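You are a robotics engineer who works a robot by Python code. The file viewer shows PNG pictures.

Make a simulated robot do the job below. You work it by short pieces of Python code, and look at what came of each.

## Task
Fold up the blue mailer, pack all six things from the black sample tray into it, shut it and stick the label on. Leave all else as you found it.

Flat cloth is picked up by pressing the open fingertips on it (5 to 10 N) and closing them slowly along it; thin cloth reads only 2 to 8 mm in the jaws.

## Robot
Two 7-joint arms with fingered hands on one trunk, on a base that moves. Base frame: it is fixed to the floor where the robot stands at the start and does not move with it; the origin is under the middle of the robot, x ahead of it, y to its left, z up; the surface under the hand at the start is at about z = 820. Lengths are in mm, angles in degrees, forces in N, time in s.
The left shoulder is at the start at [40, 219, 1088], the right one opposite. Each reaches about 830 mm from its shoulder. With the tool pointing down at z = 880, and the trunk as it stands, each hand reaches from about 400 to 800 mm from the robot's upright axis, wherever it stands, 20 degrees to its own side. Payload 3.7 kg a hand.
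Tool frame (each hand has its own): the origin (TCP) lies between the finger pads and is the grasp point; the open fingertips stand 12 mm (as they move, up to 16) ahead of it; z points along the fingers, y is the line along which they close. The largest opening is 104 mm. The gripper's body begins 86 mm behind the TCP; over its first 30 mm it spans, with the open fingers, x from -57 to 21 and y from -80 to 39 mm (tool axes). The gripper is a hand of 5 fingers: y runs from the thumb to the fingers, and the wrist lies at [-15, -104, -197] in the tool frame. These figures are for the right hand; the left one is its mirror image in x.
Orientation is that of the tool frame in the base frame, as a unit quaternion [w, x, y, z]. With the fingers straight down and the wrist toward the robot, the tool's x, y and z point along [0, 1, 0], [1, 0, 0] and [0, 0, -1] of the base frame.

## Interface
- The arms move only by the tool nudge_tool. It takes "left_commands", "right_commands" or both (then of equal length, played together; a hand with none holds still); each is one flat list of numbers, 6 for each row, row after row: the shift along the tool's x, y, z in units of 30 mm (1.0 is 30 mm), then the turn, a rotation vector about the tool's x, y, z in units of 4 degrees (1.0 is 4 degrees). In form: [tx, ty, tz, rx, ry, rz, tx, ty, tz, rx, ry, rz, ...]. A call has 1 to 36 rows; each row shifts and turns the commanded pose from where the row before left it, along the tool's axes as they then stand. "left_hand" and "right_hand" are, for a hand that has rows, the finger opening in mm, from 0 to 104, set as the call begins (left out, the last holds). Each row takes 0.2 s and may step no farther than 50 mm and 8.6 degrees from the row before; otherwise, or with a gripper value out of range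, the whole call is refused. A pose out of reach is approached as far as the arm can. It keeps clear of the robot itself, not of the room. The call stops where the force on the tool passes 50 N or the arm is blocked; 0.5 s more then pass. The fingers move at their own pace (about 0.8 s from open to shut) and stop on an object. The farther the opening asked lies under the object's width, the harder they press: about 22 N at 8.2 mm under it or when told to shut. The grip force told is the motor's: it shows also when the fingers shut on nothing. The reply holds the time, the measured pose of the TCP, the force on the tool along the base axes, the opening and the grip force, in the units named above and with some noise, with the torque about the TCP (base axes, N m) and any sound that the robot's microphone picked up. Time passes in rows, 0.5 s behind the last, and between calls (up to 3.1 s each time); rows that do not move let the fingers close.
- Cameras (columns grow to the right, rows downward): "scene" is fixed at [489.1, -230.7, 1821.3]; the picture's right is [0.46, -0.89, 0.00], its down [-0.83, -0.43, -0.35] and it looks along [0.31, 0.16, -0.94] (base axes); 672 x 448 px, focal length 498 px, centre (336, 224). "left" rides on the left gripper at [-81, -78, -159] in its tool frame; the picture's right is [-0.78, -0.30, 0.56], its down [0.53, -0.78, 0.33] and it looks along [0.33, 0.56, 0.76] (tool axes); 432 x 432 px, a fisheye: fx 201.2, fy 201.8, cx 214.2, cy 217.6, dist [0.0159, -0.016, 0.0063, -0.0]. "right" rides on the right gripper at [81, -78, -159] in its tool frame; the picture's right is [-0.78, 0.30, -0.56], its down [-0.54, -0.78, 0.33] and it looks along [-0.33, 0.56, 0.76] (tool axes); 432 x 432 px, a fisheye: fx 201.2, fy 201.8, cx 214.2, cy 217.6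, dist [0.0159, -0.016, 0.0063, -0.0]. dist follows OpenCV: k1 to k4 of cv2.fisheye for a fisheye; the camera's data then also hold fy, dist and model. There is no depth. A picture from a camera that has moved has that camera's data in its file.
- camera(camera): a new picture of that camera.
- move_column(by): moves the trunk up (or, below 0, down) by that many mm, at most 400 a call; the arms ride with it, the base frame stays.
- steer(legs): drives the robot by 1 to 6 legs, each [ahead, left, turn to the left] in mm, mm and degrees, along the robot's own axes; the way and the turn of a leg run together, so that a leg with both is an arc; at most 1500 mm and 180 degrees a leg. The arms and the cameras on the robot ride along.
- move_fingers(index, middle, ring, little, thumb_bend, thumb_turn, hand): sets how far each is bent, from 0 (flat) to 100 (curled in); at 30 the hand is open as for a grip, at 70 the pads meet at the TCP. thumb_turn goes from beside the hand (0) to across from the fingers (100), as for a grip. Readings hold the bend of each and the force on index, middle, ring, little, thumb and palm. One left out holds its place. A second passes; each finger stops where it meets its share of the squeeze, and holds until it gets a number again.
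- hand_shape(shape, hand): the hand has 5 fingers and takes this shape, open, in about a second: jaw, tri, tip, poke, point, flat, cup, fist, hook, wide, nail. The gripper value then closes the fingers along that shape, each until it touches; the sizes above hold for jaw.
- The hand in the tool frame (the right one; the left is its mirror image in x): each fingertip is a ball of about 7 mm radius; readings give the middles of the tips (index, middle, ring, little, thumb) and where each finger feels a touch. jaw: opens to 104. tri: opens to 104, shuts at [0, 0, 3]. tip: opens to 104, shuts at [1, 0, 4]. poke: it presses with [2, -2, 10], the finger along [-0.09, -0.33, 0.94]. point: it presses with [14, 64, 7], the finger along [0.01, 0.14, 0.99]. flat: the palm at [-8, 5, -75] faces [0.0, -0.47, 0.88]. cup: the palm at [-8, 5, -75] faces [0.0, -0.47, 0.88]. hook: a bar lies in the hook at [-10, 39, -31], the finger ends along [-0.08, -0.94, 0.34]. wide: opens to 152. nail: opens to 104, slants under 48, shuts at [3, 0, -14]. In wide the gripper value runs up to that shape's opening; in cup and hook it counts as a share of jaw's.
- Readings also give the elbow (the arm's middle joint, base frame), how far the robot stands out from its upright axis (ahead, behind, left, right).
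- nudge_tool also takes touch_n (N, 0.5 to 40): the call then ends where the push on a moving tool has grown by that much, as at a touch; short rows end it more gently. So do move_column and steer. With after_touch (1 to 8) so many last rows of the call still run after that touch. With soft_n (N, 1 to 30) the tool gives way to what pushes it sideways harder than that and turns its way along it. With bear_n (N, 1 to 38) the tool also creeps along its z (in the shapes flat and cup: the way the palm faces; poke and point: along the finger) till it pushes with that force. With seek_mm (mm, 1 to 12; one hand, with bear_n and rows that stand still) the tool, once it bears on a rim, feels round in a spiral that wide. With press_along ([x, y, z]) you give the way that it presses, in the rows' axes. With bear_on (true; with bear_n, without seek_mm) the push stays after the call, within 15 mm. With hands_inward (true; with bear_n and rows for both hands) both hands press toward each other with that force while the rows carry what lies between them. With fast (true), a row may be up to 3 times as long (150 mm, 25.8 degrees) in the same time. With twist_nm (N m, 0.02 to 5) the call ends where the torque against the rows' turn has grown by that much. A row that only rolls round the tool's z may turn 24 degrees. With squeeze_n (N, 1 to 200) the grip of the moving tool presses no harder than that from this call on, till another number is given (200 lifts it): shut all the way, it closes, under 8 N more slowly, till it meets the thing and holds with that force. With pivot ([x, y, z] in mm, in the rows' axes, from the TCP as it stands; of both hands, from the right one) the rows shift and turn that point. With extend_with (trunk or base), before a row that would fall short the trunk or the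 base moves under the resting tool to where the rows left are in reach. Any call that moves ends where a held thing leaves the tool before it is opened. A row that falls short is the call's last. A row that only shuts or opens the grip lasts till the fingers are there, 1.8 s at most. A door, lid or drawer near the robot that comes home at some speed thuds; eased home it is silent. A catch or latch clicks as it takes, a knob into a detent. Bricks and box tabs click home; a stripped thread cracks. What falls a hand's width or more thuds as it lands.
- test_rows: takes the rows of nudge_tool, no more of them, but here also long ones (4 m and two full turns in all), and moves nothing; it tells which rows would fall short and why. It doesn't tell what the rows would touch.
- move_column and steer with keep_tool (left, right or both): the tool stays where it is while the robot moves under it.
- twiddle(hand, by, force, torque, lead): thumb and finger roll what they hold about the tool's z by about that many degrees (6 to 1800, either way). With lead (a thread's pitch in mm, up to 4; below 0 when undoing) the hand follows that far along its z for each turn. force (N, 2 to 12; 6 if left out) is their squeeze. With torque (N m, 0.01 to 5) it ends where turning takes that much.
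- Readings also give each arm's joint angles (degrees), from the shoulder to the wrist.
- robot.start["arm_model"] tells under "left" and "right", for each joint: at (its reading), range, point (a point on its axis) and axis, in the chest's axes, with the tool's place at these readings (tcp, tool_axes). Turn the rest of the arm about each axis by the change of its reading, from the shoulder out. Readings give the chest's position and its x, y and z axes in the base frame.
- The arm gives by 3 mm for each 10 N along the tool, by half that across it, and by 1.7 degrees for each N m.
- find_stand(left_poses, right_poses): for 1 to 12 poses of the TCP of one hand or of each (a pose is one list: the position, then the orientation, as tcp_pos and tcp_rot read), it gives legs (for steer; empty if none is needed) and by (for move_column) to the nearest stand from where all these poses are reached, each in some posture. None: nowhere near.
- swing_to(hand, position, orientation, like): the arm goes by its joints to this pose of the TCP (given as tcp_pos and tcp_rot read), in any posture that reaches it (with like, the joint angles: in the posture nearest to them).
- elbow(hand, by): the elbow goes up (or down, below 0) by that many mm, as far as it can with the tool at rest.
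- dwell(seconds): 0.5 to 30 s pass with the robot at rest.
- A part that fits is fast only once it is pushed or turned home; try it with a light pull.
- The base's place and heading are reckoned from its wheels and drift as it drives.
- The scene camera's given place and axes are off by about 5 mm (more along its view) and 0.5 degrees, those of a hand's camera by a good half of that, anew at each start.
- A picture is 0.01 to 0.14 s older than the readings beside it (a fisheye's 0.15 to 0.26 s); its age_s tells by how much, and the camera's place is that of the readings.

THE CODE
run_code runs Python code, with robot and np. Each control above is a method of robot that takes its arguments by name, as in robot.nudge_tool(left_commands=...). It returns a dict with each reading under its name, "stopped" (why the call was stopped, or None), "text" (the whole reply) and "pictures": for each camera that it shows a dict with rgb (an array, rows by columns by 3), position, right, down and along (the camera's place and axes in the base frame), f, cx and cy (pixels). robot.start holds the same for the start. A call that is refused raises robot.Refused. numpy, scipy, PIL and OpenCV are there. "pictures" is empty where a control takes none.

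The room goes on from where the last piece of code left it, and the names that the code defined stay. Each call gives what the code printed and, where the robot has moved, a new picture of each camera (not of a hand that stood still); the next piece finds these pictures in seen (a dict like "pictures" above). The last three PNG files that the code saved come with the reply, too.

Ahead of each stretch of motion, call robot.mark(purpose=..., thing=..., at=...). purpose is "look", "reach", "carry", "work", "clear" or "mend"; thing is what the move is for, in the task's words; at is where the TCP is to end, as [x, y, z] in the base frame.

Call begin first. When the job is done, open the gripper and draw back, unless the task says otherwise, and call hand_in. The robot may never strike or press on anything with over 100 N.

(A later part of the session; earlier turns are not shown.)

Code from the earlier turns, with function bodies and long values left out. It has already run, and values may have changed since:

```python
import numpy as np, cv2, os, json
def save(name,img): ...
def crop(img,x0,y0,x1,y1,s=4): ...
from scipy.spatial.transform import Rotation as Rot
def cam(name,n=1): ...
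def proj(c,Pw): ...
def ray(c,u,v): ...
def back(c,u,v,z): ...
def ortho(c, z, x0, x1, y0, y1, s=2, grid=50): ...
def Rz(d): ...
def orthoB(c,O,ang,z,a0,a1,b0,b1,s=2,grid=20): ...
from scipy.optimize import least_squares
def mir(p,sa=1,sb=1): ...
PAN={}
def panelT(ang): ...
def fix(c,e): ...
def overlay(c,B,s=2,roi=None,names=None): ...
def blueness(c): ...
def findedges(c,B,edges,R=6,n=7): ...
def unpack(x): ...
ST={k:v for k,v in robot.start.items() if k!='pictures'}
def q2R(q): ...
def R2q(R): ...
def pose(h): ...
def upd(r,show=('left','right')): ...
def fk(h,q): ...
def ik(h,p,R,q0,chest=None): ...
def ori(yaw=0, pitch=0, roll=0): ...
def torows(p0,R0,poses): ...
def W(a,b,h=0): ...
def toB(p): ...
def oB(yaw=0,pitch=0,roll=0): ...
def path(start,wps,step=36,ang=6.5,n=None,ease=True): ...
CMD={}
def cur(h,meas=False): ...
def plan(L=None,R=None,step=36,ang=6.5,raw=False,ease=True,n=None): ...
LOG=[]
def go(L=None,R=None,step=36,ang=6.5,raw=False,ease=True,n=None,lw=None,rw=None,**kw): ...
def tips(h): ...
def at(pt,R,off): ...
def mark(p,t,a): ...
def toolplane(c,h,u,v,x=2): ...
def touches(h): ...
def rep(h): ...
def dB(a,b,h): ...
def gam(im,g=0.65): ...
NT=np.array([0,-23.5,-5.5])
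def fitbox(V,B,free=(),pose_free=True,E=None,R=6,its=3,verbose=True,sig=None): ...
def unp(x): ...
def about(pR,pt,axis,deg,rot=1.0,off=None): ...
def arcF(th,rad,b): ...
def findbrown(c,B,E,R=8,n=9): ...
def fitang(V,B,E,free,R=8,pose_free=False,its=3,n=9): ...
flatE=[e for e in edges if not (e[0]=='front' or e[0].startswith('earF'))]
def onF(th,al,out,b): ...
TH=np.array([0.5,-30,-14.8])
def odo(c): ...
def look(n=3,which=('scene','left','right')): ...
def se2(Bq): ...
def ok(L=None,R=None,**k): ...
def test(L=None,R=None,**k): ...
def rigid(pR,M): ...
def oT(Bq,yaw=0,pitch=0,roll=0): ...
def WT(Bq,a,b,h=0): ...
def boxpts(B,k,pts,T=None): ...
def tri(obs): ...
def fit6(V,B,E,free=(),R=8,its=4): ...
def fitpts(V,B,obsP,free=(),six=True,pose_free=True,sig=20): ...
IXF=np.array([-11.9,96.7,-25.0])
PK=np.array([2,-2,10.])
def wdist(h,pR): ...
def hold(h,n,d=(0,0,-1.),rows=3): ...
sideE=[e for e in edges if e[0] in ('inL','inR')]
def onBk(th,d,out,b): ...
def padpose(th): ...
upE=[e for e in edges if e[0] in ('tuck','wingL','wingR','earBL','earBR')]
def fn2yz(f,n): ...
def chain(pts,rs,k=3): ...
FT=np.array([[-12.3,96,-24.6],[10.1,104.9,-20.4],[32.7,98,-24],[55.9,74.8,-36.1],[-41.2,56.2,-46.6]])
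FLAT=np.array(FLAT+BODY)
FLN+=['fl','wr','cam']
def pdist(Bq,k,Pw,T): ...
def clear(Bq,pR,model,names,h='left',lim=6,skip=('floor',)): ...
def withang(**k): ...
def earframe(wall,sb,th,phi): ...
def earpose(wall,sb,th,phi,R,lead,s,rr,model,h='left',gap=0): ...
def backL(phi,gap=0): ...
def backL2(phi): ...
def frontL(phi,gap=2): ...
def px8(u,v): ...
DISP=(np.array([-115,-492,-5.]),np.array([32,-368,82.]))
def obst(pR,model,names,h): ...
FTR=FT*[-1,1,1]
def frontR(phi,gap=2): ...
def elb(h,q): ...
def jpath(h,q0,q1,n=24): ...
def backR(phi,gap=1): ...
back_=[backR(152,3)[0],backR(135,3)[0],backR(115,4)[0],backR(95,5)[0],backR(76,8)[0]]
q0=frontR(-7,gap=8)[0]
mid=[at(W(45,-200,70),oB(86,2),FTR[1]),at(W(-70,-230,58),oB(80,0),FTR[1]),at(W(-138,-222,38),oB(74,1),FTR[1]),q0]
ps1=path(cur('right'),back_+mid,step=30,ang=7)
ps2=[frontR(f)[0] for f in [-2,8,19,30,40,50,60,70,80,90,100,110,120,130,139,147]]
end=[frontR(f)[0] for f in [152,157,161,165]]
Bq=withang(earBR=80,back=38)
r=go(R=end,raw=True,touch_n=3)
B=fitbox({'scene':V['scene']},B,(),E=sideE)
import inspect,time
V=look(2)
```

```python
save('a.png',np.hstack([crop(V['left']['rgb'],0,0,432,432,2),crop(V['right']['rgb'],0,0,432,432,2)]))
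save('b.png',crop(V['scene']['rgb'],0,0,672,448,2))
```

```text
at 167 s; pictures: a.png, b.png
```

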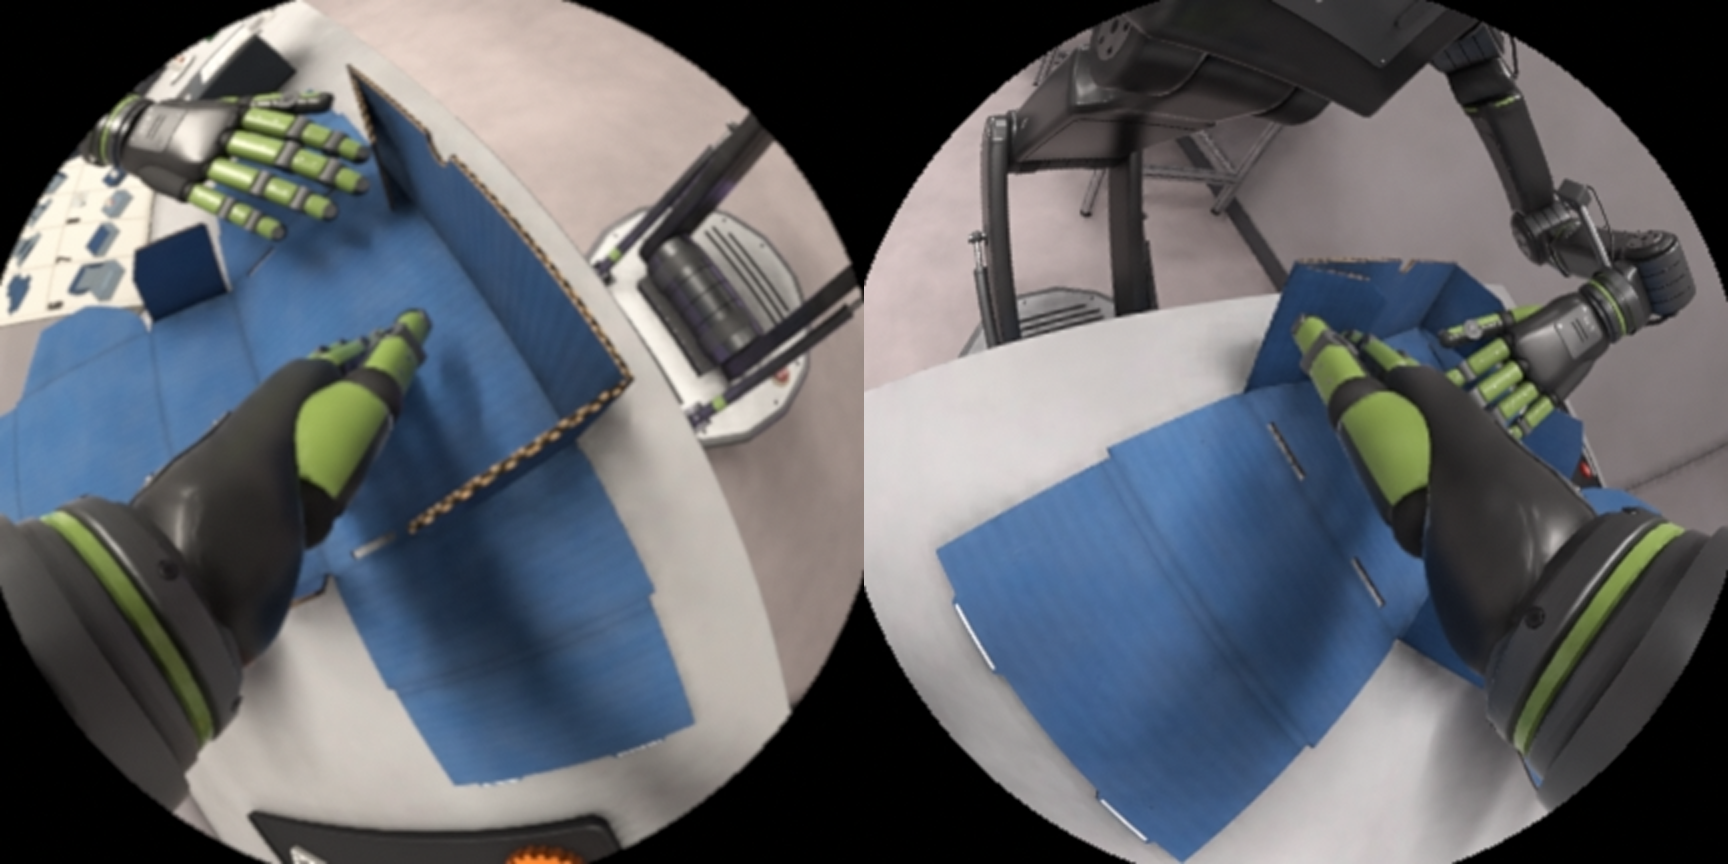

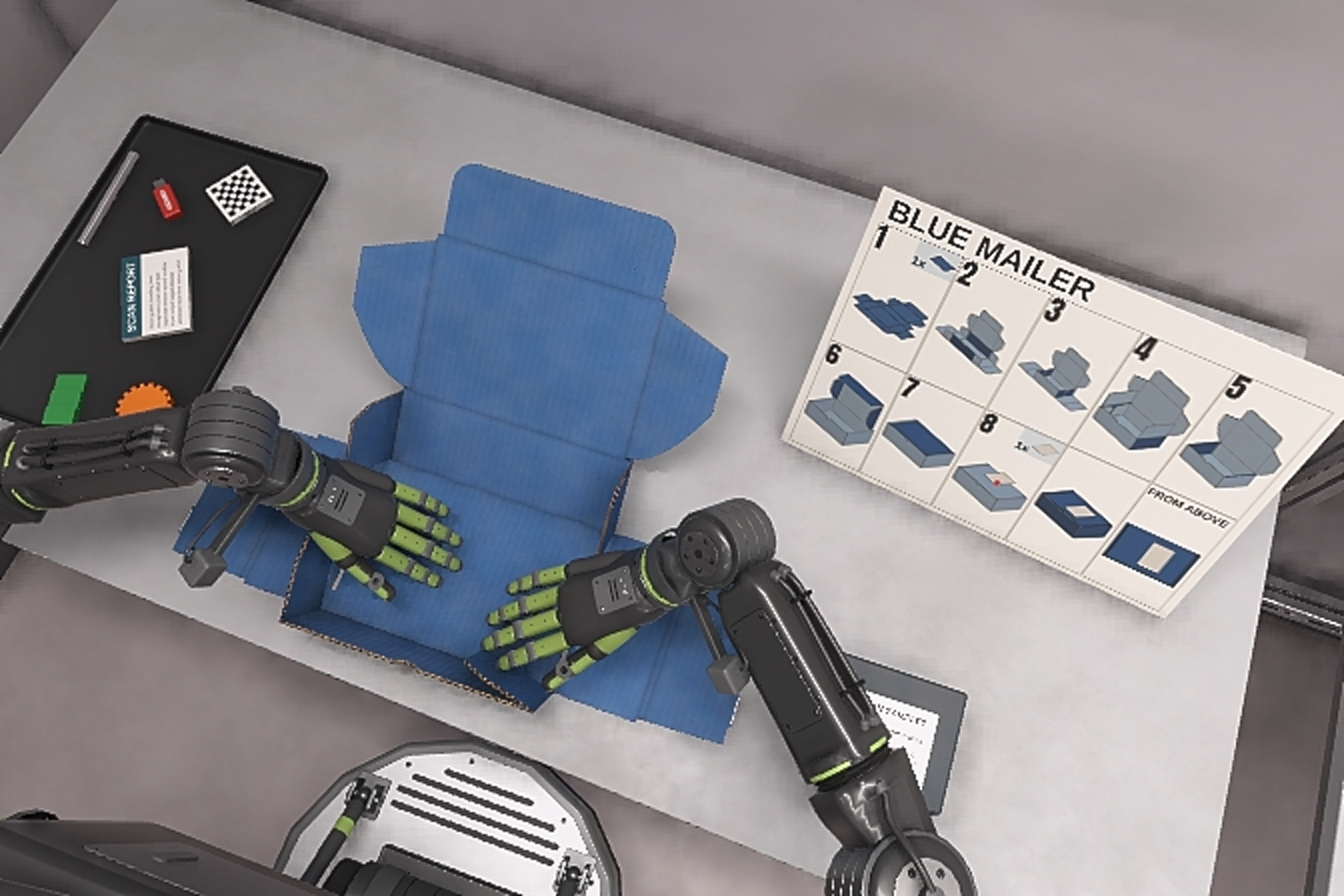

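```python
for i,r in enumerate(LOG[:24]):
    if 'right_tcp_pos' not in r: continue
    p=np.array(r['right_tcp_pos']); q=r['right_tcp_rot']; R=Rot.from_quat([q[1],q[2],q[3],q[0]]).as_matrix()
    th=p+R@np.array(r['right_fingertips'][4])
    print(i,r['clock'],r['stopped'],np.round(th,1),'pitch',round(np.degrees(np.arcsin(R[2,1])),1),'F',r['right_wrist_force'],'w',r['right_grip_width'],r['right_fingertips'][0],r['right_fingertips'][1],r['right_fingertips'][4])
print([k for k in ST])
print(flatE,sideE,upE)
```

```text
0 3.9 None [520.9  -0.9 865.2] pitch 25.0 F [0.6, -0.9, 0.5] w 40.6 [1.5, 27.3, -12.5] [-9.1, -4.2, -47.6] [1.9, -27.8, -13.9]
1 5.2 None [527.8  -2.1 845. ] pitch 6.2 F [0.7, 0.6, 0.4] w 40.6 [1.5, 27.3, -12.5] [-9.1, -4.2, -47.6] [1.9, -27.8, -13.9]
2 7.1 stopped in row 7 (left hand): the force on the tool changed by as much as was asked; the commanded pose now lies on the row's line, as far along as the tool got [527.8  -2.  845. ] pitch 6.1 F [0.3, 0.1, 0.5] w 40.6 [1.5, 27.3, -12.5] [-9.1, -4.2, -47.6] [1.9, -27.8, -13.9]
3 10.9 stopped in row 11 (right hand): the force on the tool changed by as much as was asked; the commanded pose now lies on the row's line, as far along as the tool got [527.2  -3.7 828.7] pitch 6.1 F [-0.1, 0.1, 0.0] w 40.5 [1.5, 27.3, -12.5] [-9.1, -4.2, -47.6] [1.0, -27.9, -15.2]
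4 13.8 None [536.7  -2.9 827.5] pitch 6.1 F [-2.4, -1.3, 2.0] w 40.6 [1.5, 27.3, -12.5] [-9.1, -4.2, -47.6] [1.1, -29.7, -15.6]
5 16.3 None [560.6   0.2 878. ] pitch 14.2 F [0.0, -0.6, -0.1] w 40.4 [1.5, 27.3, -12.5] [-9.1, -4.2, -47.6] [1.1, -26.2, -15.2]
6 17.2 None [559.6   0.3 878.3] pitch 14.2 F [-0.4, -0.4, -0.2] w 40.4 [1.5, 27.3, -12.5] [-9.1, -4.2, -47.6] [1.1, -26.2, -15.2]
7 20.5 None [533.7  10.2 838. ] pitch 0.0 F [0.1, 0.5, 0.5] w 1.4 [4.8, -15.9, -26.0] [-9.1, -4.2, -47.6] [0.7, -28.2, -15.3]
8 22.4 stopped in row 7 (right hand): the force on the tool changed by as much as was asked; the commanded pose now lies on the row's line, as far along as the tool got [531.7   9.2 829.6] pitch 0.0 F [0.4, 0.4, 0.2] w 1.4 [4.8, -15.9, -26.0] [-9.1, -4.2, -47.6] [0.7, -28.2, -15.3]
9 25.7 None [542.6  10.4 828.8] pitch -0.1 F [-8.7, -4.1, 4.6] w 3.4 [4.8, -15.9, -26.0] [-9.1, -4.2, -47.6] [1.6, -29.0, -14.6]
10 28.0 None [554.6  11.5 863.4] pitch -23.6 F [-4.7, -2.8, -2.7] w 3.6 [4.8, -15.9, -26.0] [-9.1, -4.2, -47.6] [0.0, -29.2, -14.7]
11 30.3 None [588.8  17.9 899.6] pitch 14.3 F [-3.1, -0.9, -1.6] w 3.4 [4.8, -15.9, -26.0] [-9.1, -4.2, -47.6] [1.2, -29.7, -13.7]
12 32.5 None [638.2  20.5 894.3] pitch 20.3 F [-3.8, -0.4, 0.1] w 44.5 [0.7, 29.2, -14.2] [-9.1, -4.2, -47.6] [2.1, -29.8, -15.0]
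13 33.8 None [615.5  15.3 897.2] pitch 20.5 F [-2.1, 0.9, -0.1] w 44.9 [0.7, 29.2, -14.2] [-9.1, -4.2, -47.6] [-0.3, -30.1, -15.1]
14 35.0 None [586.7  11.4 890.5] pitch 16.8 F [-0.4, 1.3, 0.3] w 44.2 [0.7, 29.2, -14.2] [-9.1, -4.2, -47.6] [0.8, -30.3, -14.7]
15 36.5 None [587.1  11.7 890.5] pitch 16.7 F [-1.3, -0.6, -0.8] w 44.4 [0.7, 29.2, -14.2] [-9.1, -4.2, -47.6] [0.8, -30.3, -14.7]
16 37.7 stopped in row 4 (left hand): the force on the tool changed by as much as was asked; the commanded pose now lies on the row's line, as far along as the tool got [587.1  12.1 889.7] pitch 16.7 F [0.5, -0.2, 0.8] w 44.4 [0.7, 29.2, -14.2] [-9.1, -4.2, -47.6] [0.8, -30.3, -14.7]
17 38.8 None [586.6  11.8 890.1] pitch 16.7 F [-1.3, 0.8, 1.0] w 44.4 [0.7, 29.2, -14.2] [-9.1, -4.2, -47.6] [0.8, -30.3, -14.7]
18 41.7 None [674.9  23.9 874.9] pitch 6.0 F [-4.9, -1.5, 1.4] w 44.0 [0.7, 29.2, -14.2] [-9.1, -4.2, -47.6] [0.3, -29.7, -14.9]
19 43.4 None [612.6  14.9 884.1] pitch 15.3 F [0.0, -0.3, 0.1] w 45.2 [0.7, 29.2, -14.2] [-9.1, -4.2, -47.6] [1.0, -29.6, -14.7]
20 45.2 None [612.2  15.3 883.6] pitch 15.3 F [-0.5, 0.2, -0.1] w 44.4 [0.7, 29.2, -14.2] [-9.1, -4.2, -47.6] [1.0, -29.6, -14.7]
21 46.9 None [612.5  15.2 885.1] pitch 15.1 F [-0.7, -0.1, 0.3] w 44.4 [0.7, 29.2, -14.2] [-9.1, -4.2, -47.6] [1.0, -29.6, -14.7]
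22 52.0 None [616.9  15.6 884.8] pitch 15.2 F [0.0, 0.9, 0.3] w 44.4 [0.7, 29.2, -14.2] [-9.1, -4.2, -47.6] [1.0, -29.6, -14.7]
23 55.6 None [616.9  15.8 884.9] pitch 15.2 F [0.1, -0.3, -1.0] w 44.4 [0.7, 29.2, -14.2] [-9.1, -4.2, -47.6] [1.0, -29.6, -14.7]
['stopped', 'text', 'clock', 'left_tcp_pos', 'left_tcp_rot', 'left_wrist_force', 'left_moment', 'left_grip_width', 'left_finger_force', 'left_shape', 'left_bend', 'left_finger forces', 'left_fingertips', 'left_joint angles', 'left_elbow', 'right_tcp_pos', 'right_tcp_rot', 'right_wrist_force', 'right_moment', 'right_grip_width', 'right_finger_force', 'right_shape', 'right_bend', 'right_finger forces', 'right_fingertips', 'right_joint angles', 'right_elbow', 'trunk travel left (down, up)', 'robot x, y, heading', 'stands out', 'chest position', 'chest axes', 'arm_model', "left joints allow a turn about the tool's z of", "right joints allow a turn about the tool's z of", 'left_touch', 'stopped in row 7 (left hand)', 'left_mean force', 'left_still pressing with', 'right_mean force', 'stopped in row 11 (right hand)', 'right_touch', 'stopped in row 7 (right hand)', 'left hand out of reach, approached as far as the arm can', 'stopped in row 4 (left hand)', 'cut short', 'stopped in row 9 (right hand)', 'right_still pressing with', 'stopped in row 6 (left hand)']
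[('tuck', (409, 85), (409, -85)), ('earBL', (95, 207), (143, 207)), ('inL', (82.2, 225), (79.3, 292)), ('inL', (-82.2, 225), (-79.3, 292)), ('inL', (25, 299), (-25, 299)), ('wingL', (248, 191.5), (295, 191.5)), ('wingL', (303, 184.3), (323, 127)), ('tuck', (340, 113.9), (382, 113.1)), ('earBR', (95, -207), (143, -207)), ('inR', (82.2, -225), (79.3, -292)), ('inR', (-82.2, -225), (-79.3, -292)), ('inR', (25, -299), (-25, -299)), ('wingR', (248, -191.5), (295, -191.5)), ('wingR', (303, -184.3), (323, -127)), ('tuck', (340, -113.9), (382, -113.1))] [('inL', (82.2, 225), (79.3, 292)), ('inL', (-82.2, 225), (-79.3, 292)), ('inL', (25, 299), (-25, 299)), ('inR', (82.2, -225), (79.3, -292)), ('inR', (-82.2, -225), (-79.3, -292)), ('inR', (25, -299), (-25, -299))] [('tuck', (409, 85), (409, -85)), ('earBL', (95, 207), (143, 207)), ('wingL', (248, 191.5), (295, 191.5)), ('wingL', (303, 184.3), (323, 127)), ('tuck', (340, 113.9), (382, 113.1)), ('earBR', (95, -207), (143, -207)), ('wingR', (248, -191.5), (295, -191.5)), ('wingR', (303, -184.3), (323, -127)), ('tuck', (340, -113.9), (382, -113.1))]
at 167 s; pictures: none, as the robot has not moved
```

```python
ER=[e for e in sideE if e[0]=='inR']; EL=[e for e in sideE if e[0]=='inL']
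Br=fitbox({'right':V['right']},B,E=ER,R=10); Bl=fitbox({'left':V['left']},B,E=EL,R=10)
for nm,Bq in (('right',Br),('left',Bl)):
    print(nm,np.round([toB(p) for p in boxpts(Bq,'inR' if nm=='right' else 'inL',[(0,-299 if nm=='right' else 299)])],1))
save('a.png',np.hstack([overlay(V['left'],B,2),overlay(V['right'],B,2)]))
Rn=oB(90,0)
TH=np.array([0.7,-28.2,-15.3])
wp=[frontR(150,4)[0],frontR(125,5)[0],frontR(100,6)[0],frontR(76,9)[0],at(W(-5,-285,75),oB(90,2),TH),at(W(0,-306,52),Rn,TH)]
for p in wp: print(np.round(toB(p[0])),clear(withang(earFR=85),p,FLAT,FLN,'right'),obst(p,FLAT,FLN,'right'),wdist('right',p))
test(R=wp)
q=np.array(ST['right_joint angles']); print(q)
for p in path(cur('right'),wp)[::2]+[at(W(0,-306,6),Rn,TH)]:
    q,e1,e2=ik('right',*p,q); print(np.round(q),round(e1,1),round(e2,1),np.round(toB(elb('right',q))))
```

```text
{'right': 20} cost 2.5 [621.07  59.62   8.35]
{'left': 21} cost 0.6 [614.72  64.36   8.82]
right [[   6.2 -293.6    0. ]]
left [[  1.8 299.4   0. ]]
[ -12. -163.   19.] earFR:i-8 low:m37 disp:cam98 (415, [52.0, -260.0, 209.0])
[ -23. -203.   29.] earFR:m-11 low:m45 disp:cam92 (391, [22.0, -304.0, 223.0])
[ -44. -235.   35.] earFR:m-9 low:m48 disp:fl83 (361, [-18.0, -337.0, 232.0])
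[ -64. -260.   31.]  low:m44 disp:fl62 (341, [-53.0, -366.0, 227.0])
[  -4. -256.   61.]  low:m77 disp:fl87 (398, [11.0, -367.0, 254.0])
[   1. -278.   37.]  low:m50 disp:t59 (409, [16.0, -382.0, 234.0])
10 rows: every row is in reach
[ 66.7  49.8 -69.6 101.2 115.6 -83.3 -74.3]
[ 67.  51. -69. 101. 115. -82. -73.] 0.0 0.0 [-158. -451.  184.]
[ 67.  62. -67. 108. 115. -78. -66.] 0.0 0.0 [-202. -485.  201.]
[ 65.  73. -67. 115. 115. -72. -60.] 0.0 0.0 [-256. -513.  221.]
[ 64.  80. -67. 117. 117. -68. -59.] 0.0 0.0 [-288. -523.  235.]
[ 68.  71. -66. 105. 117. -75. -61.] 0.0 0.0 [-245. -509.  223.]
[ 62.  71. -69. 102. 114. -70. -68.] 0.0 0.0 [-248. -509.  210.]
at 167 s; pictures: scene, a.png
```

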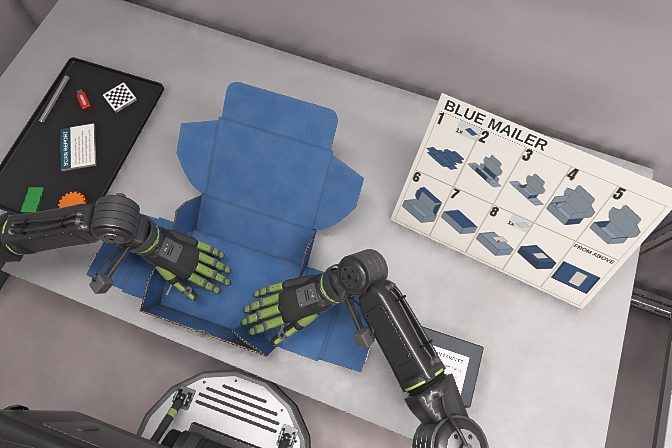

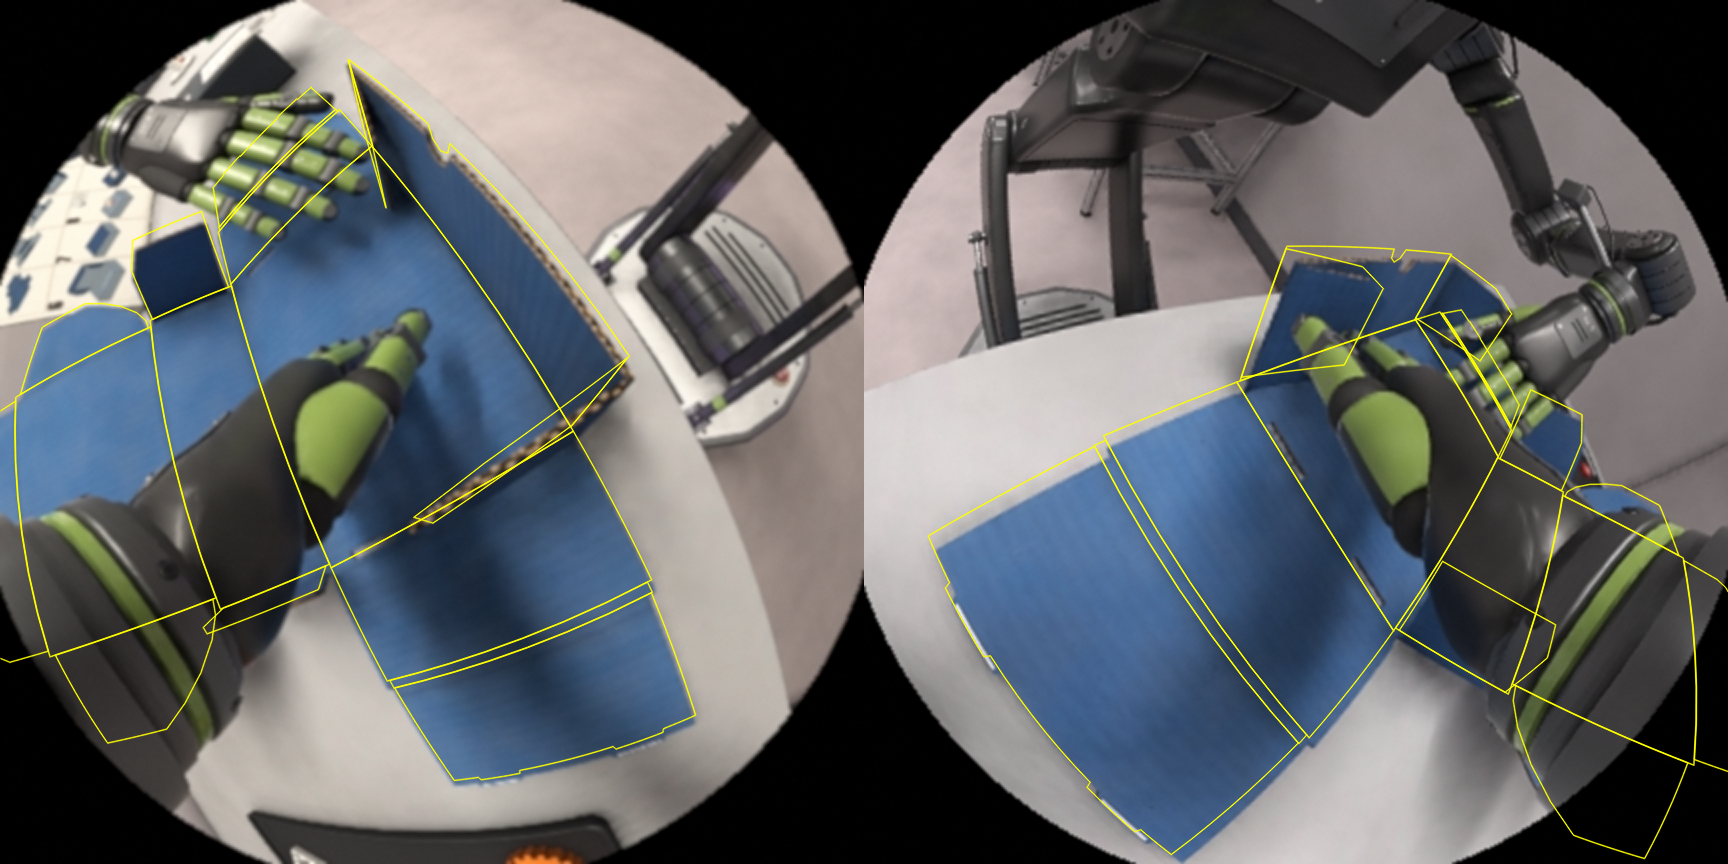

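```python
wp=[frontR(150,4)[0],frontR(125,5)[0],frontR(100,6)[0],(W(-30,-262,38),oB(91,0)),at(W(3,-308,50),Rn,TH)]
assert ok(R=wp)
mark('reach','right side flap of the blue mailer',at(W(3,-311,6),Rn,TH)[0])
go(R=wp,step=28,ang=6)
upd(robot.hand_shape(shape='nail',hand='right'),('right',)); rep('right')
go(R=[at(W(3,-310,26),Rn,TH)],step=12,rw=40); rep('right')
upd(robot.move_fingers(hand='right',index=85),('left','right')); rep('right')
V=look(3)
Br=fitbox({'right':V['right']},B,E=ER,R=10)
print(np.round([toB(p) for p in boxpts(Br,'inR',[(0,-299)])],1))
save('a.png',np.hstack([overlay(V['left'],withang(earFR=85),2),overlay(V['right'],withang(earFR=85),2)]))
```

```text
7 rows: every row is in reach
t 168.8 stopped: None | right joints allow a turn about the tool's z of: [190.0, -140.0]
  right pos [658.8, -220.6, 856.0] F [-0.1, -0.7, 0.2] M [-0.02, -0.02, -0.01] w 95.9 ff [0.0, 0.0, 0.0, 0.0, 0.0, 0.0] gf 0.0
   right rows 8 box [   2.9 -282.7   33.1] err [-0.4 -3.  -1.6] 0.6
t 169.7 stopped: None | 
  right pos [658.4, -220.2, 856.2] F [-0.2, -0.1, -1.2] M [-0.02, 0.01, 0.02] w 99.4 ff [0.0, 0.0, 0.0, 0.1, 0.1, 0.0] gf 0.1
  tips [[1.2, -221.7, 31.8], [-7.2, -335.4, 29.4]] tool [1.4, 60.5, 1.6] [9.6, -53.2, 3.8]
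t 171.0 stopped: None | right joints allow a turn about the tool's z of: [200.0, -130.0]
  right pos [660.6, -221.8, 833.5] F [0.0, -0.2, 0.3] M [-0.02, 0.01, 0.01] w 42.1 ff [0.0, 0.0, 0.0, 0.0, 0.0, 0.1] gf 0.0
   right rows 4 box [   4.5 -284.1   10.6] err [ 1.1 -2.2 -0.1] 0.3
  tips [[3.8, -255.3, 23.2], [3.9, -311.1, 25.1]] tool [0.8, 28.8, -12.6] [0.6, -27.0, -14.6]
t 172.3 stopped: None | 
  left pos [584.5, 179.1, 842.3] F [-0.6, -0.2, 13.2] M [-1.45, -0.43, -0.02] w 0.1 ff [0.0, 13.6, 0.1, 0.0, 0.1, 0.1] gf 0.1
  right pos [660.4, -221.8, 833.6] F [0.0, -0.2, 0.2] M [0.02, -0.01, -0.04] w 28.8 ff [0.0, 0.0, 0.0, 0.0, 0.0, 0.0] gf 0.1
  tips [[-1.2, -268.2, 22.1], [3.0, -311.5, 25.9]] tool [5.5, 15.9, -11.4] [1.3, -27.4, -15.3]
{'right': 9} cost 0.1 [621.3   59.26   8.21]
[[   5.6 -294.     0. ]]
at 172 s; pictures: scene, right, a.png
```

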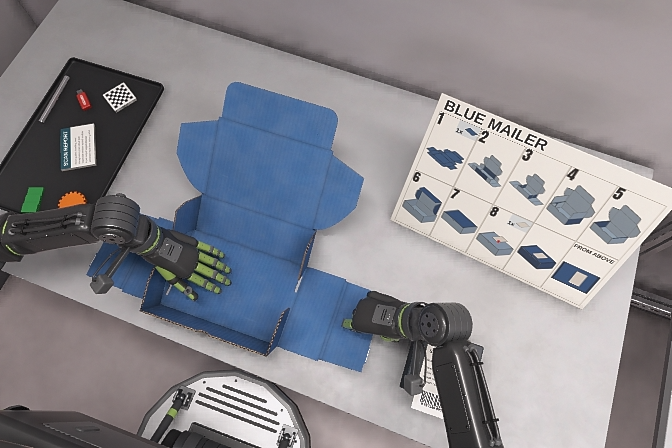

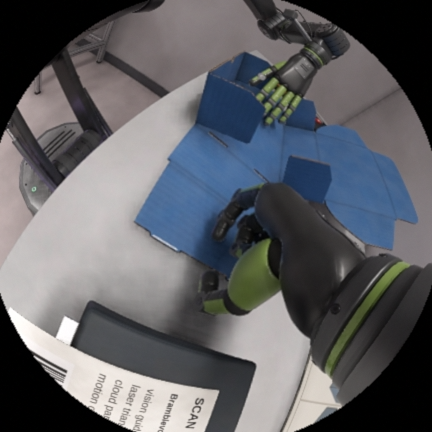

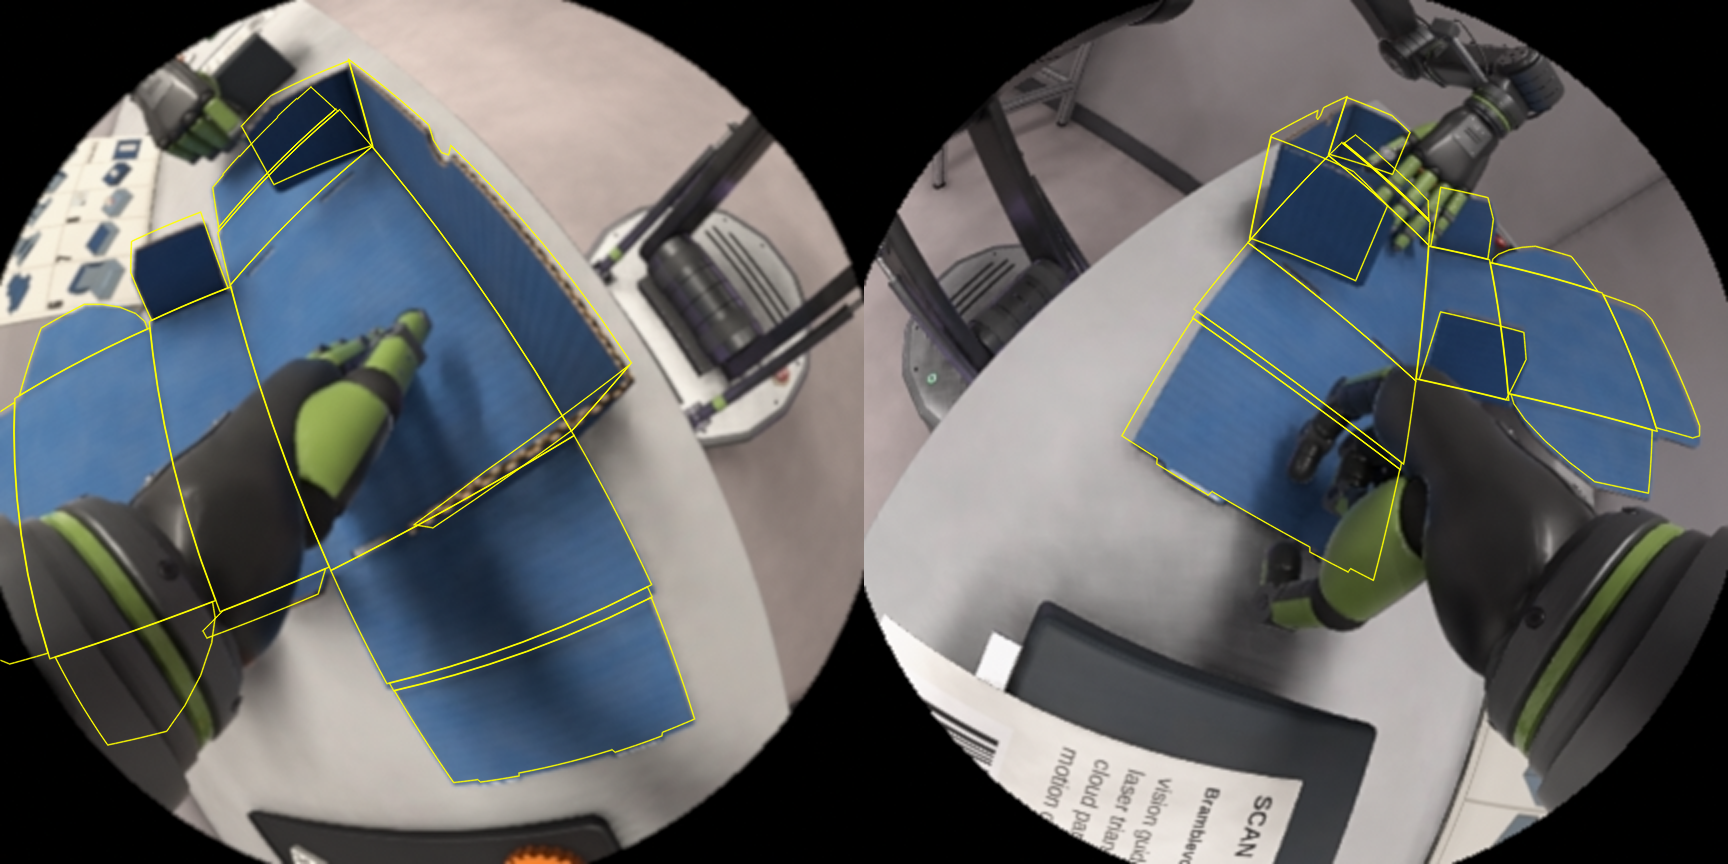

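```python
r=robot.camera(camera='right'); print(r['text'][:1500]); print(LOG[6]['right_bend'],LOG[7]['right_bend'],LOG[7]['text'][:300])
```

```text
taken
[64.0, 93.0, 95.0, 96.0, 44.0, 100.0] [85.0, 93.0, 95.0, 96.0, 43.0, 100.0] clock: 20.5
left_tcp_pos: [692.6, 140.6, 836.7]
left_tcp_rot: [0.025, 0.882, 0.471, 0.015]
left_wrist_force: [0.8, 2.4, 22.1]
left_still pressing with: 22
left_moment: [0.23, 0.33, -0.05]
left_grip_width: 10.4
left_finger_force: 0.1
left_shape: jaw
left_bend: [65.0, 65.0, 65.0, 66.0, 66.0, 100.0]
le
at 172 s; pictures: none, as the robot has not moved
```

```python
print(ST['right_bend'],ST['right_shape']); print(r.keys())
for i in range(5,12): print(LOG[i]['clock'],LOG[i]['right_bend'],LOG[i]['right_shape'])
print(LOG[-1]['right_bend'])
```

```text
[72.0, 93.0, 95.0, 96.0, 43.0, 100.0] fingers
dict_keys(['stopped', 'text', 'taken', 'pictures'])
16.3 [64.0, 93.0, 95.0, 96.0, 44.0, 100.0] nail
17.2 [64.0, 93.0, 95.0, 96.0, 44.0, 100.0] nail
20.5 [85.0, 93.0, 95.0, 96.0, 43.0, 100.0] fingers
22.4 [85.0, 93.0, 95.0, 96.0, 43.0, 100.0] fingers
25.7 [85.0, 93.0, 95.0, 96.0, 41.0, 100.0] fingers
28.0 [85.0, 93.0, 95.0, 96.0, 41.0, 100.0] fingers
30.3 [85.0, 93.0, 95.0, 96.0, 41.0, 100.0] fingers
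[62.0, 94.0, 96.0, 97.0, 42.0, 100.0]
at 172 s; pictures: none, as the robot has not moved
```

```python
mark('work','floor of the blue mailer (hold it down)',pose('left')[0])
hold('left',22)
print(ST['right_bend'],ST['right_fingertips'][0])
mark('reach','right side flap of the blue mailer',at(W(4,-309,6),Rn,TH)[0])
go(R=[at(W(4,-308,12),Rn,TH),at(W(4,-308,3),Rn,TH)],step=4,ease=False,touch_n=2); rep('right'); print(ST['right_bend'])
```

```text
t 173.4 stopped: None | left joints allow a turn about the tool's z of: [170.0, -180.0]
  left pos [584.0, 179.8, 840.9] F [-0.9, 1.7, 18.4] M [-1.86, -0.53, -0.06] w 0.1 ff [0.0, 18.6, 0.0, 0.1, 0.0, 0.1] gf 0.1
   left_touch: [-, [11.0, 108.0, -16.5], -, -, -]
    finger 1 box [ 4.  17.1  0.1]
[77.0, 93.0, 95.0, 96.0, 43.0, 100.0] [6.3, 4.0, -15.5]
t 175.4 stopped: stopped in row 6 (right hand): the force on the tool changed by as much as was asked; the commanded pose now lies on the row's line, as far along as the tool got | right joints allow a turn about the tool's z of: [200.0, -130.0] / stopped in row 6 (right hand): the force on the tool changed by as much as was asked; the commanded pose now lies on the row's line, as far along as the tool got
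  right pos [659.2, -219.3, 813.1] F [-0.2, -0.4, 1.4] M [-0.02, 0.0, -0.02] w 1.8 ff [0.1, 0.1, 0.0, 0.0, 1.2, 0.1] gf 0.1
   right rows 6 box [   3.5 -281.4   -9.8] err [-1.  -1.8  2.5] 0.2
  tips [[2.9, -296.2, 16.4], [2.1, -308.9, 5.4]] tool [0.6, -14.7, -26.3] [1.3, -27.4, -15.3]
   right_touch: [-, -, -, -, [1.0, -28.1, -7.5]]
    finger 4 box [   2.4 -309.5   -2.4]
[85.0, 93.0, 95.0, 96.0, 44.0, 100.0]
at 175 s; pictures: scene, right, left
```

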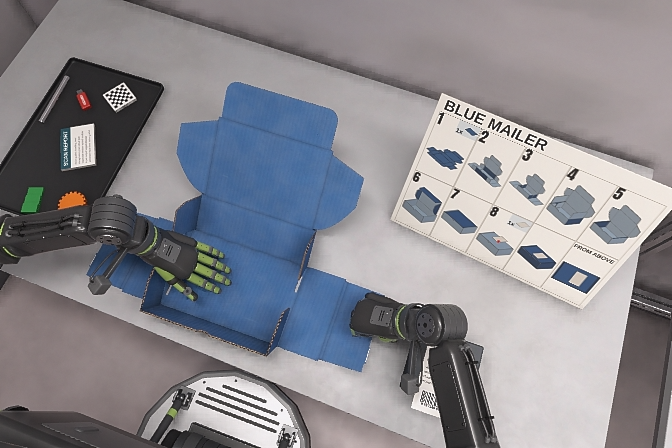

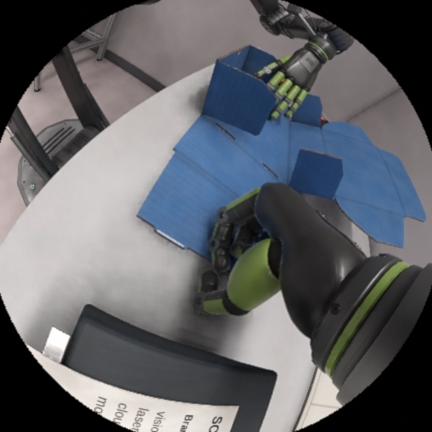

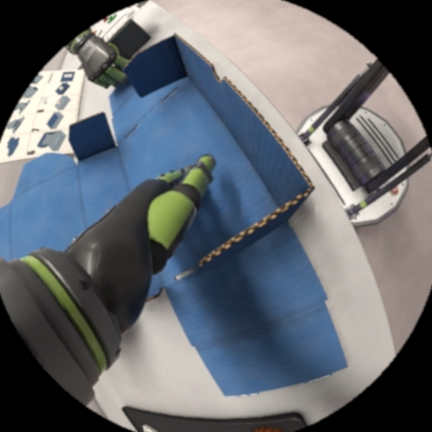

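```python
p,R=pose('right'); tgt=(p+dB(0,14.5,0),R)
mark('work','right side flap of the blue mailer',tgt[0])
go(R=[tgt],step=2.5,ease=False,bear_n=4); rep('right'); print(ST['left_wrist_force'])
c=look(3,('right',))['right']; save('a.png',crop(c['rgb'],130,180,300,350,5))
```

```text
t 177.0 stopped: None | right joints allow a turn about the tool's z of: [190.0, -140.0]
  right pos [658.8, -207.6, 813.9] F [1.0, -3.0, 4.0] M [-0.07, 0.0, 0.02] w 2.2 ff [0.1, 0.0, 0.0, 0.1, 7.8, 0.1] gf 4.3
   right rows 6 box [   4.8 -269.8   -9. ] err [ 1.8 -2.6  0.8] 0.3
  tips [[0.9, -285.9, 16.8], [3.4, -297.2, 6.3]] tool [3.8, -16.2, -25.8] [1.3, -27.4, -15.3]
   right_touch: [-, -, -, -, [1.2, -25.2, -9.1]]
    finger 4 box [   3.5 -295.     0.1]
[-1.5, 3.9, 22.3]
at 177 s; pictures: scene, right, a.png
```

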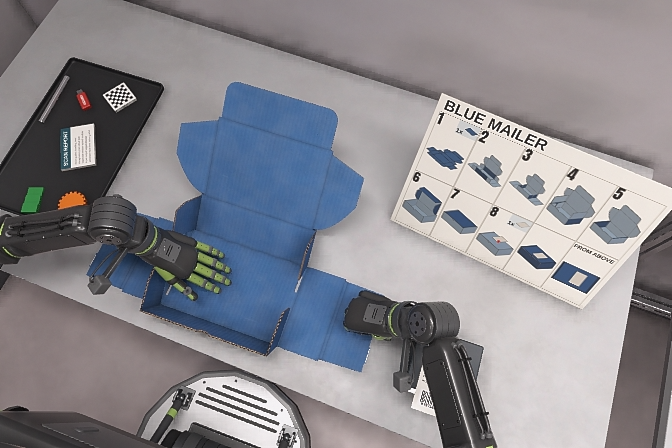

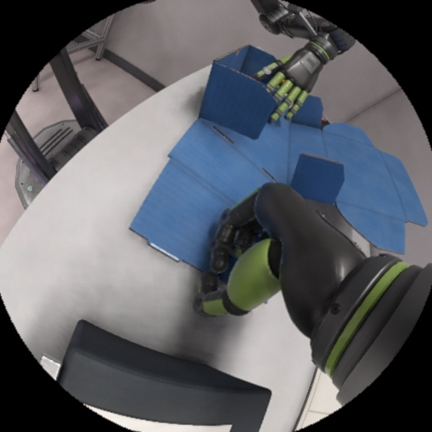

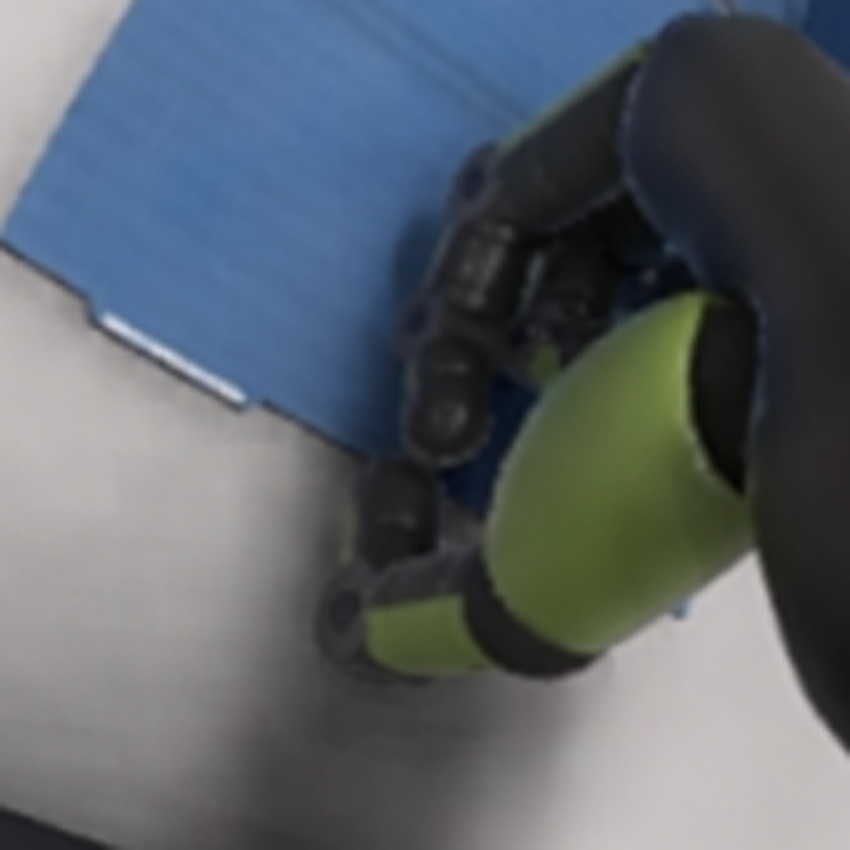

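```python
p,R=pose('right'); s0=(p+dB(0,2,-0.8),R); axR=dB(-1,0,0)
piv=W(0,-160,-1.5)
rows=[s0]+[about(s0,piv,axR,d) for d in (1,2.5,4.5,7,9.5,12,14.5,17,19)]
print([np.round(toB(x[0]+x[1]@TH),1).tolist() for x in rows[::3]])
mark('work','right side flap of the blue mailer',rows[-1][0])
go(R=rows,raw=True,bear_n=4.5,press_along=[0,1,0]); rep('right')
V=look(3); save('a.png',np.hstack([overlay(V['left'],withang(earFR=85,outR=14),2),crop(V['right']['rgb'],0,0,432,432,2)]))
```

```text
[[4.0, -296.0, 5.5], [4.0, -295.0, 16.2], [4.0, -291.5, 33.7], [4.0, -286.3, 49.4]]
t 179.4 stopped: None | right joints allow a turn about the tool's z of: [180.0, -150.0]
  right pos [658.2, -204.1, 845.1] F [0.7, -3.2, 1.3] M [0.08, 0.01, 0.0] w 3.3 ff [0.1, 0.1, 0.1, 0.0, 7.2, 0.1] gf 3.2
   right rows 10 box [   4.8 -266.3   22.2] err [ 0.2 -1.6 -3.6] 0.3
  tips [[0.9, -273.2, 51.8], [3.4, -288.5, 44.7]] tool [3.8, -16.2, -25.8] [1.4, -28.4, -14.1]
   right_touch: [-, -, -, -, [2.1, -23.9, -8.9]]
    finger 4 box [   2.7 -286.    38.3]
at 179 s; pictures: scene, right, a.png
```

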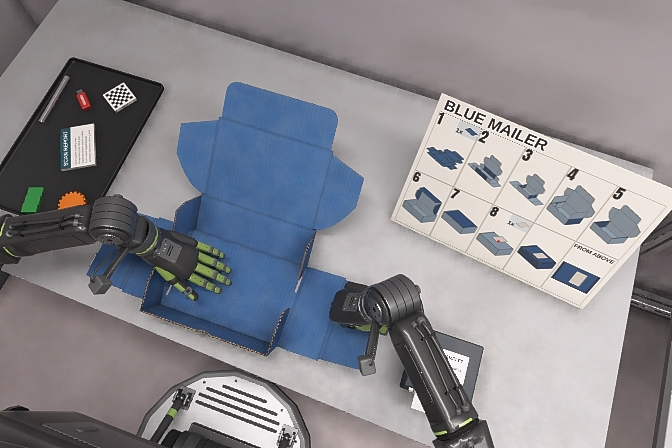

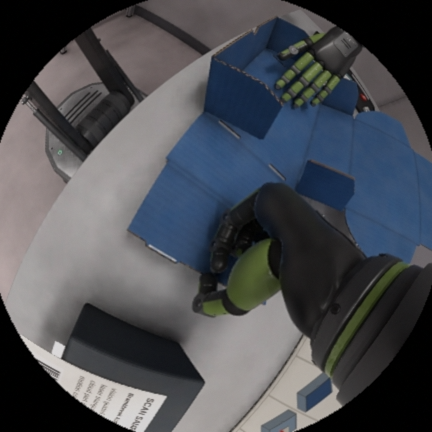

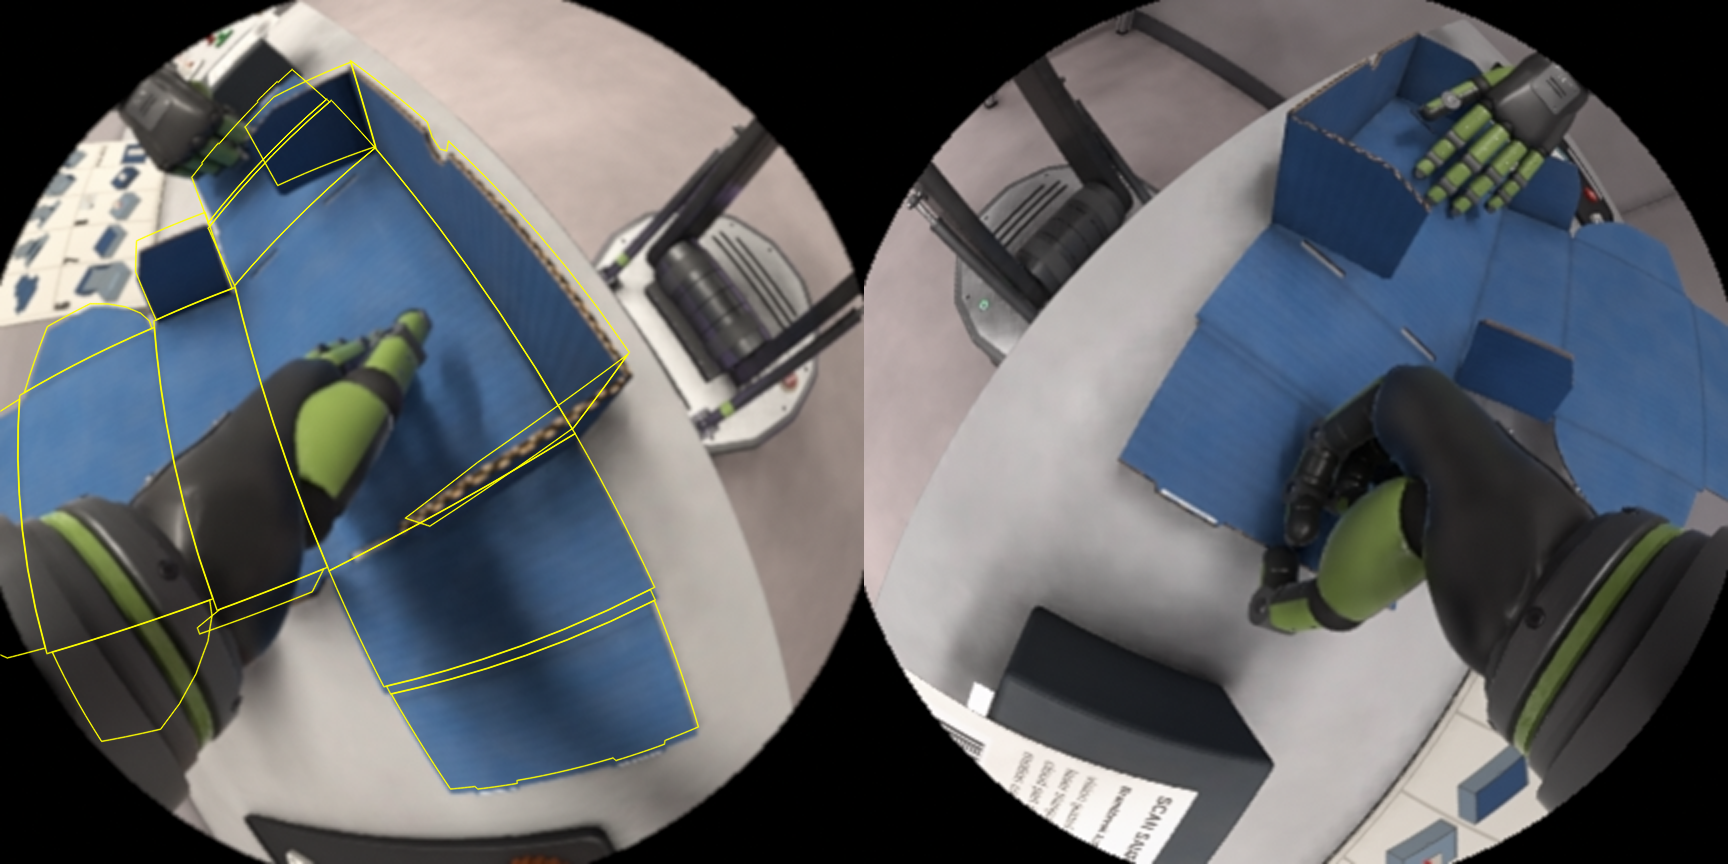

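```python
EO=[('outR',(-85.3,-140),(-85.3,-205)),('outR',(85.3,-140),(85.3,-205))]
def fitflap(V,Bq,side='R',R=8,x0=None,E=None):
    sg=-1 if side=='R' else 1
    E=E or [e for e in sideE if e[0]=='in'+side]+[('out'+side,(-85.3,sg*140),(-85.3,sg*205))]
    def mk(x):
        q=dict(Bq); q['ang']={**Bq['ang'],'out'+side:x[0],'top'+side:x[1]/2,'in'+side:x[1]/2}; return q
    x=np.array(x0,float)
    for it in range(3):
        obs={k:findedges(c,mk(x),E,R) for k,c in V.items()}
        def res(x):
            q=mk(x); T=panelT(q['ang']); return np.array([(proj(c,boxpts(q,o[0],[o[1]],T))[0]-o[2])@o[3]/0.6 for k,c in V.items() for o in obs[k]])
        so=least_squares(res,x,loss='cauchy'); x=so.x
    print({k:len(v) for k,v in obs.items()},round(so.cost,1),np.round(x,1)); return mk(x)
Bq=dict(Br); Bq['ang']={**B['ang'],'earFR':88,'earBR':85}
Bq=fitflap({'right':V['right']},Bq,x0=[9,9])
save('a.png',overlay(V['right'],Bq,3,(40,0,400,340)))
```

```text
{'right': 16} 8.7 [ 2.3 19.2]
at 179 s; pictures: a.png
```

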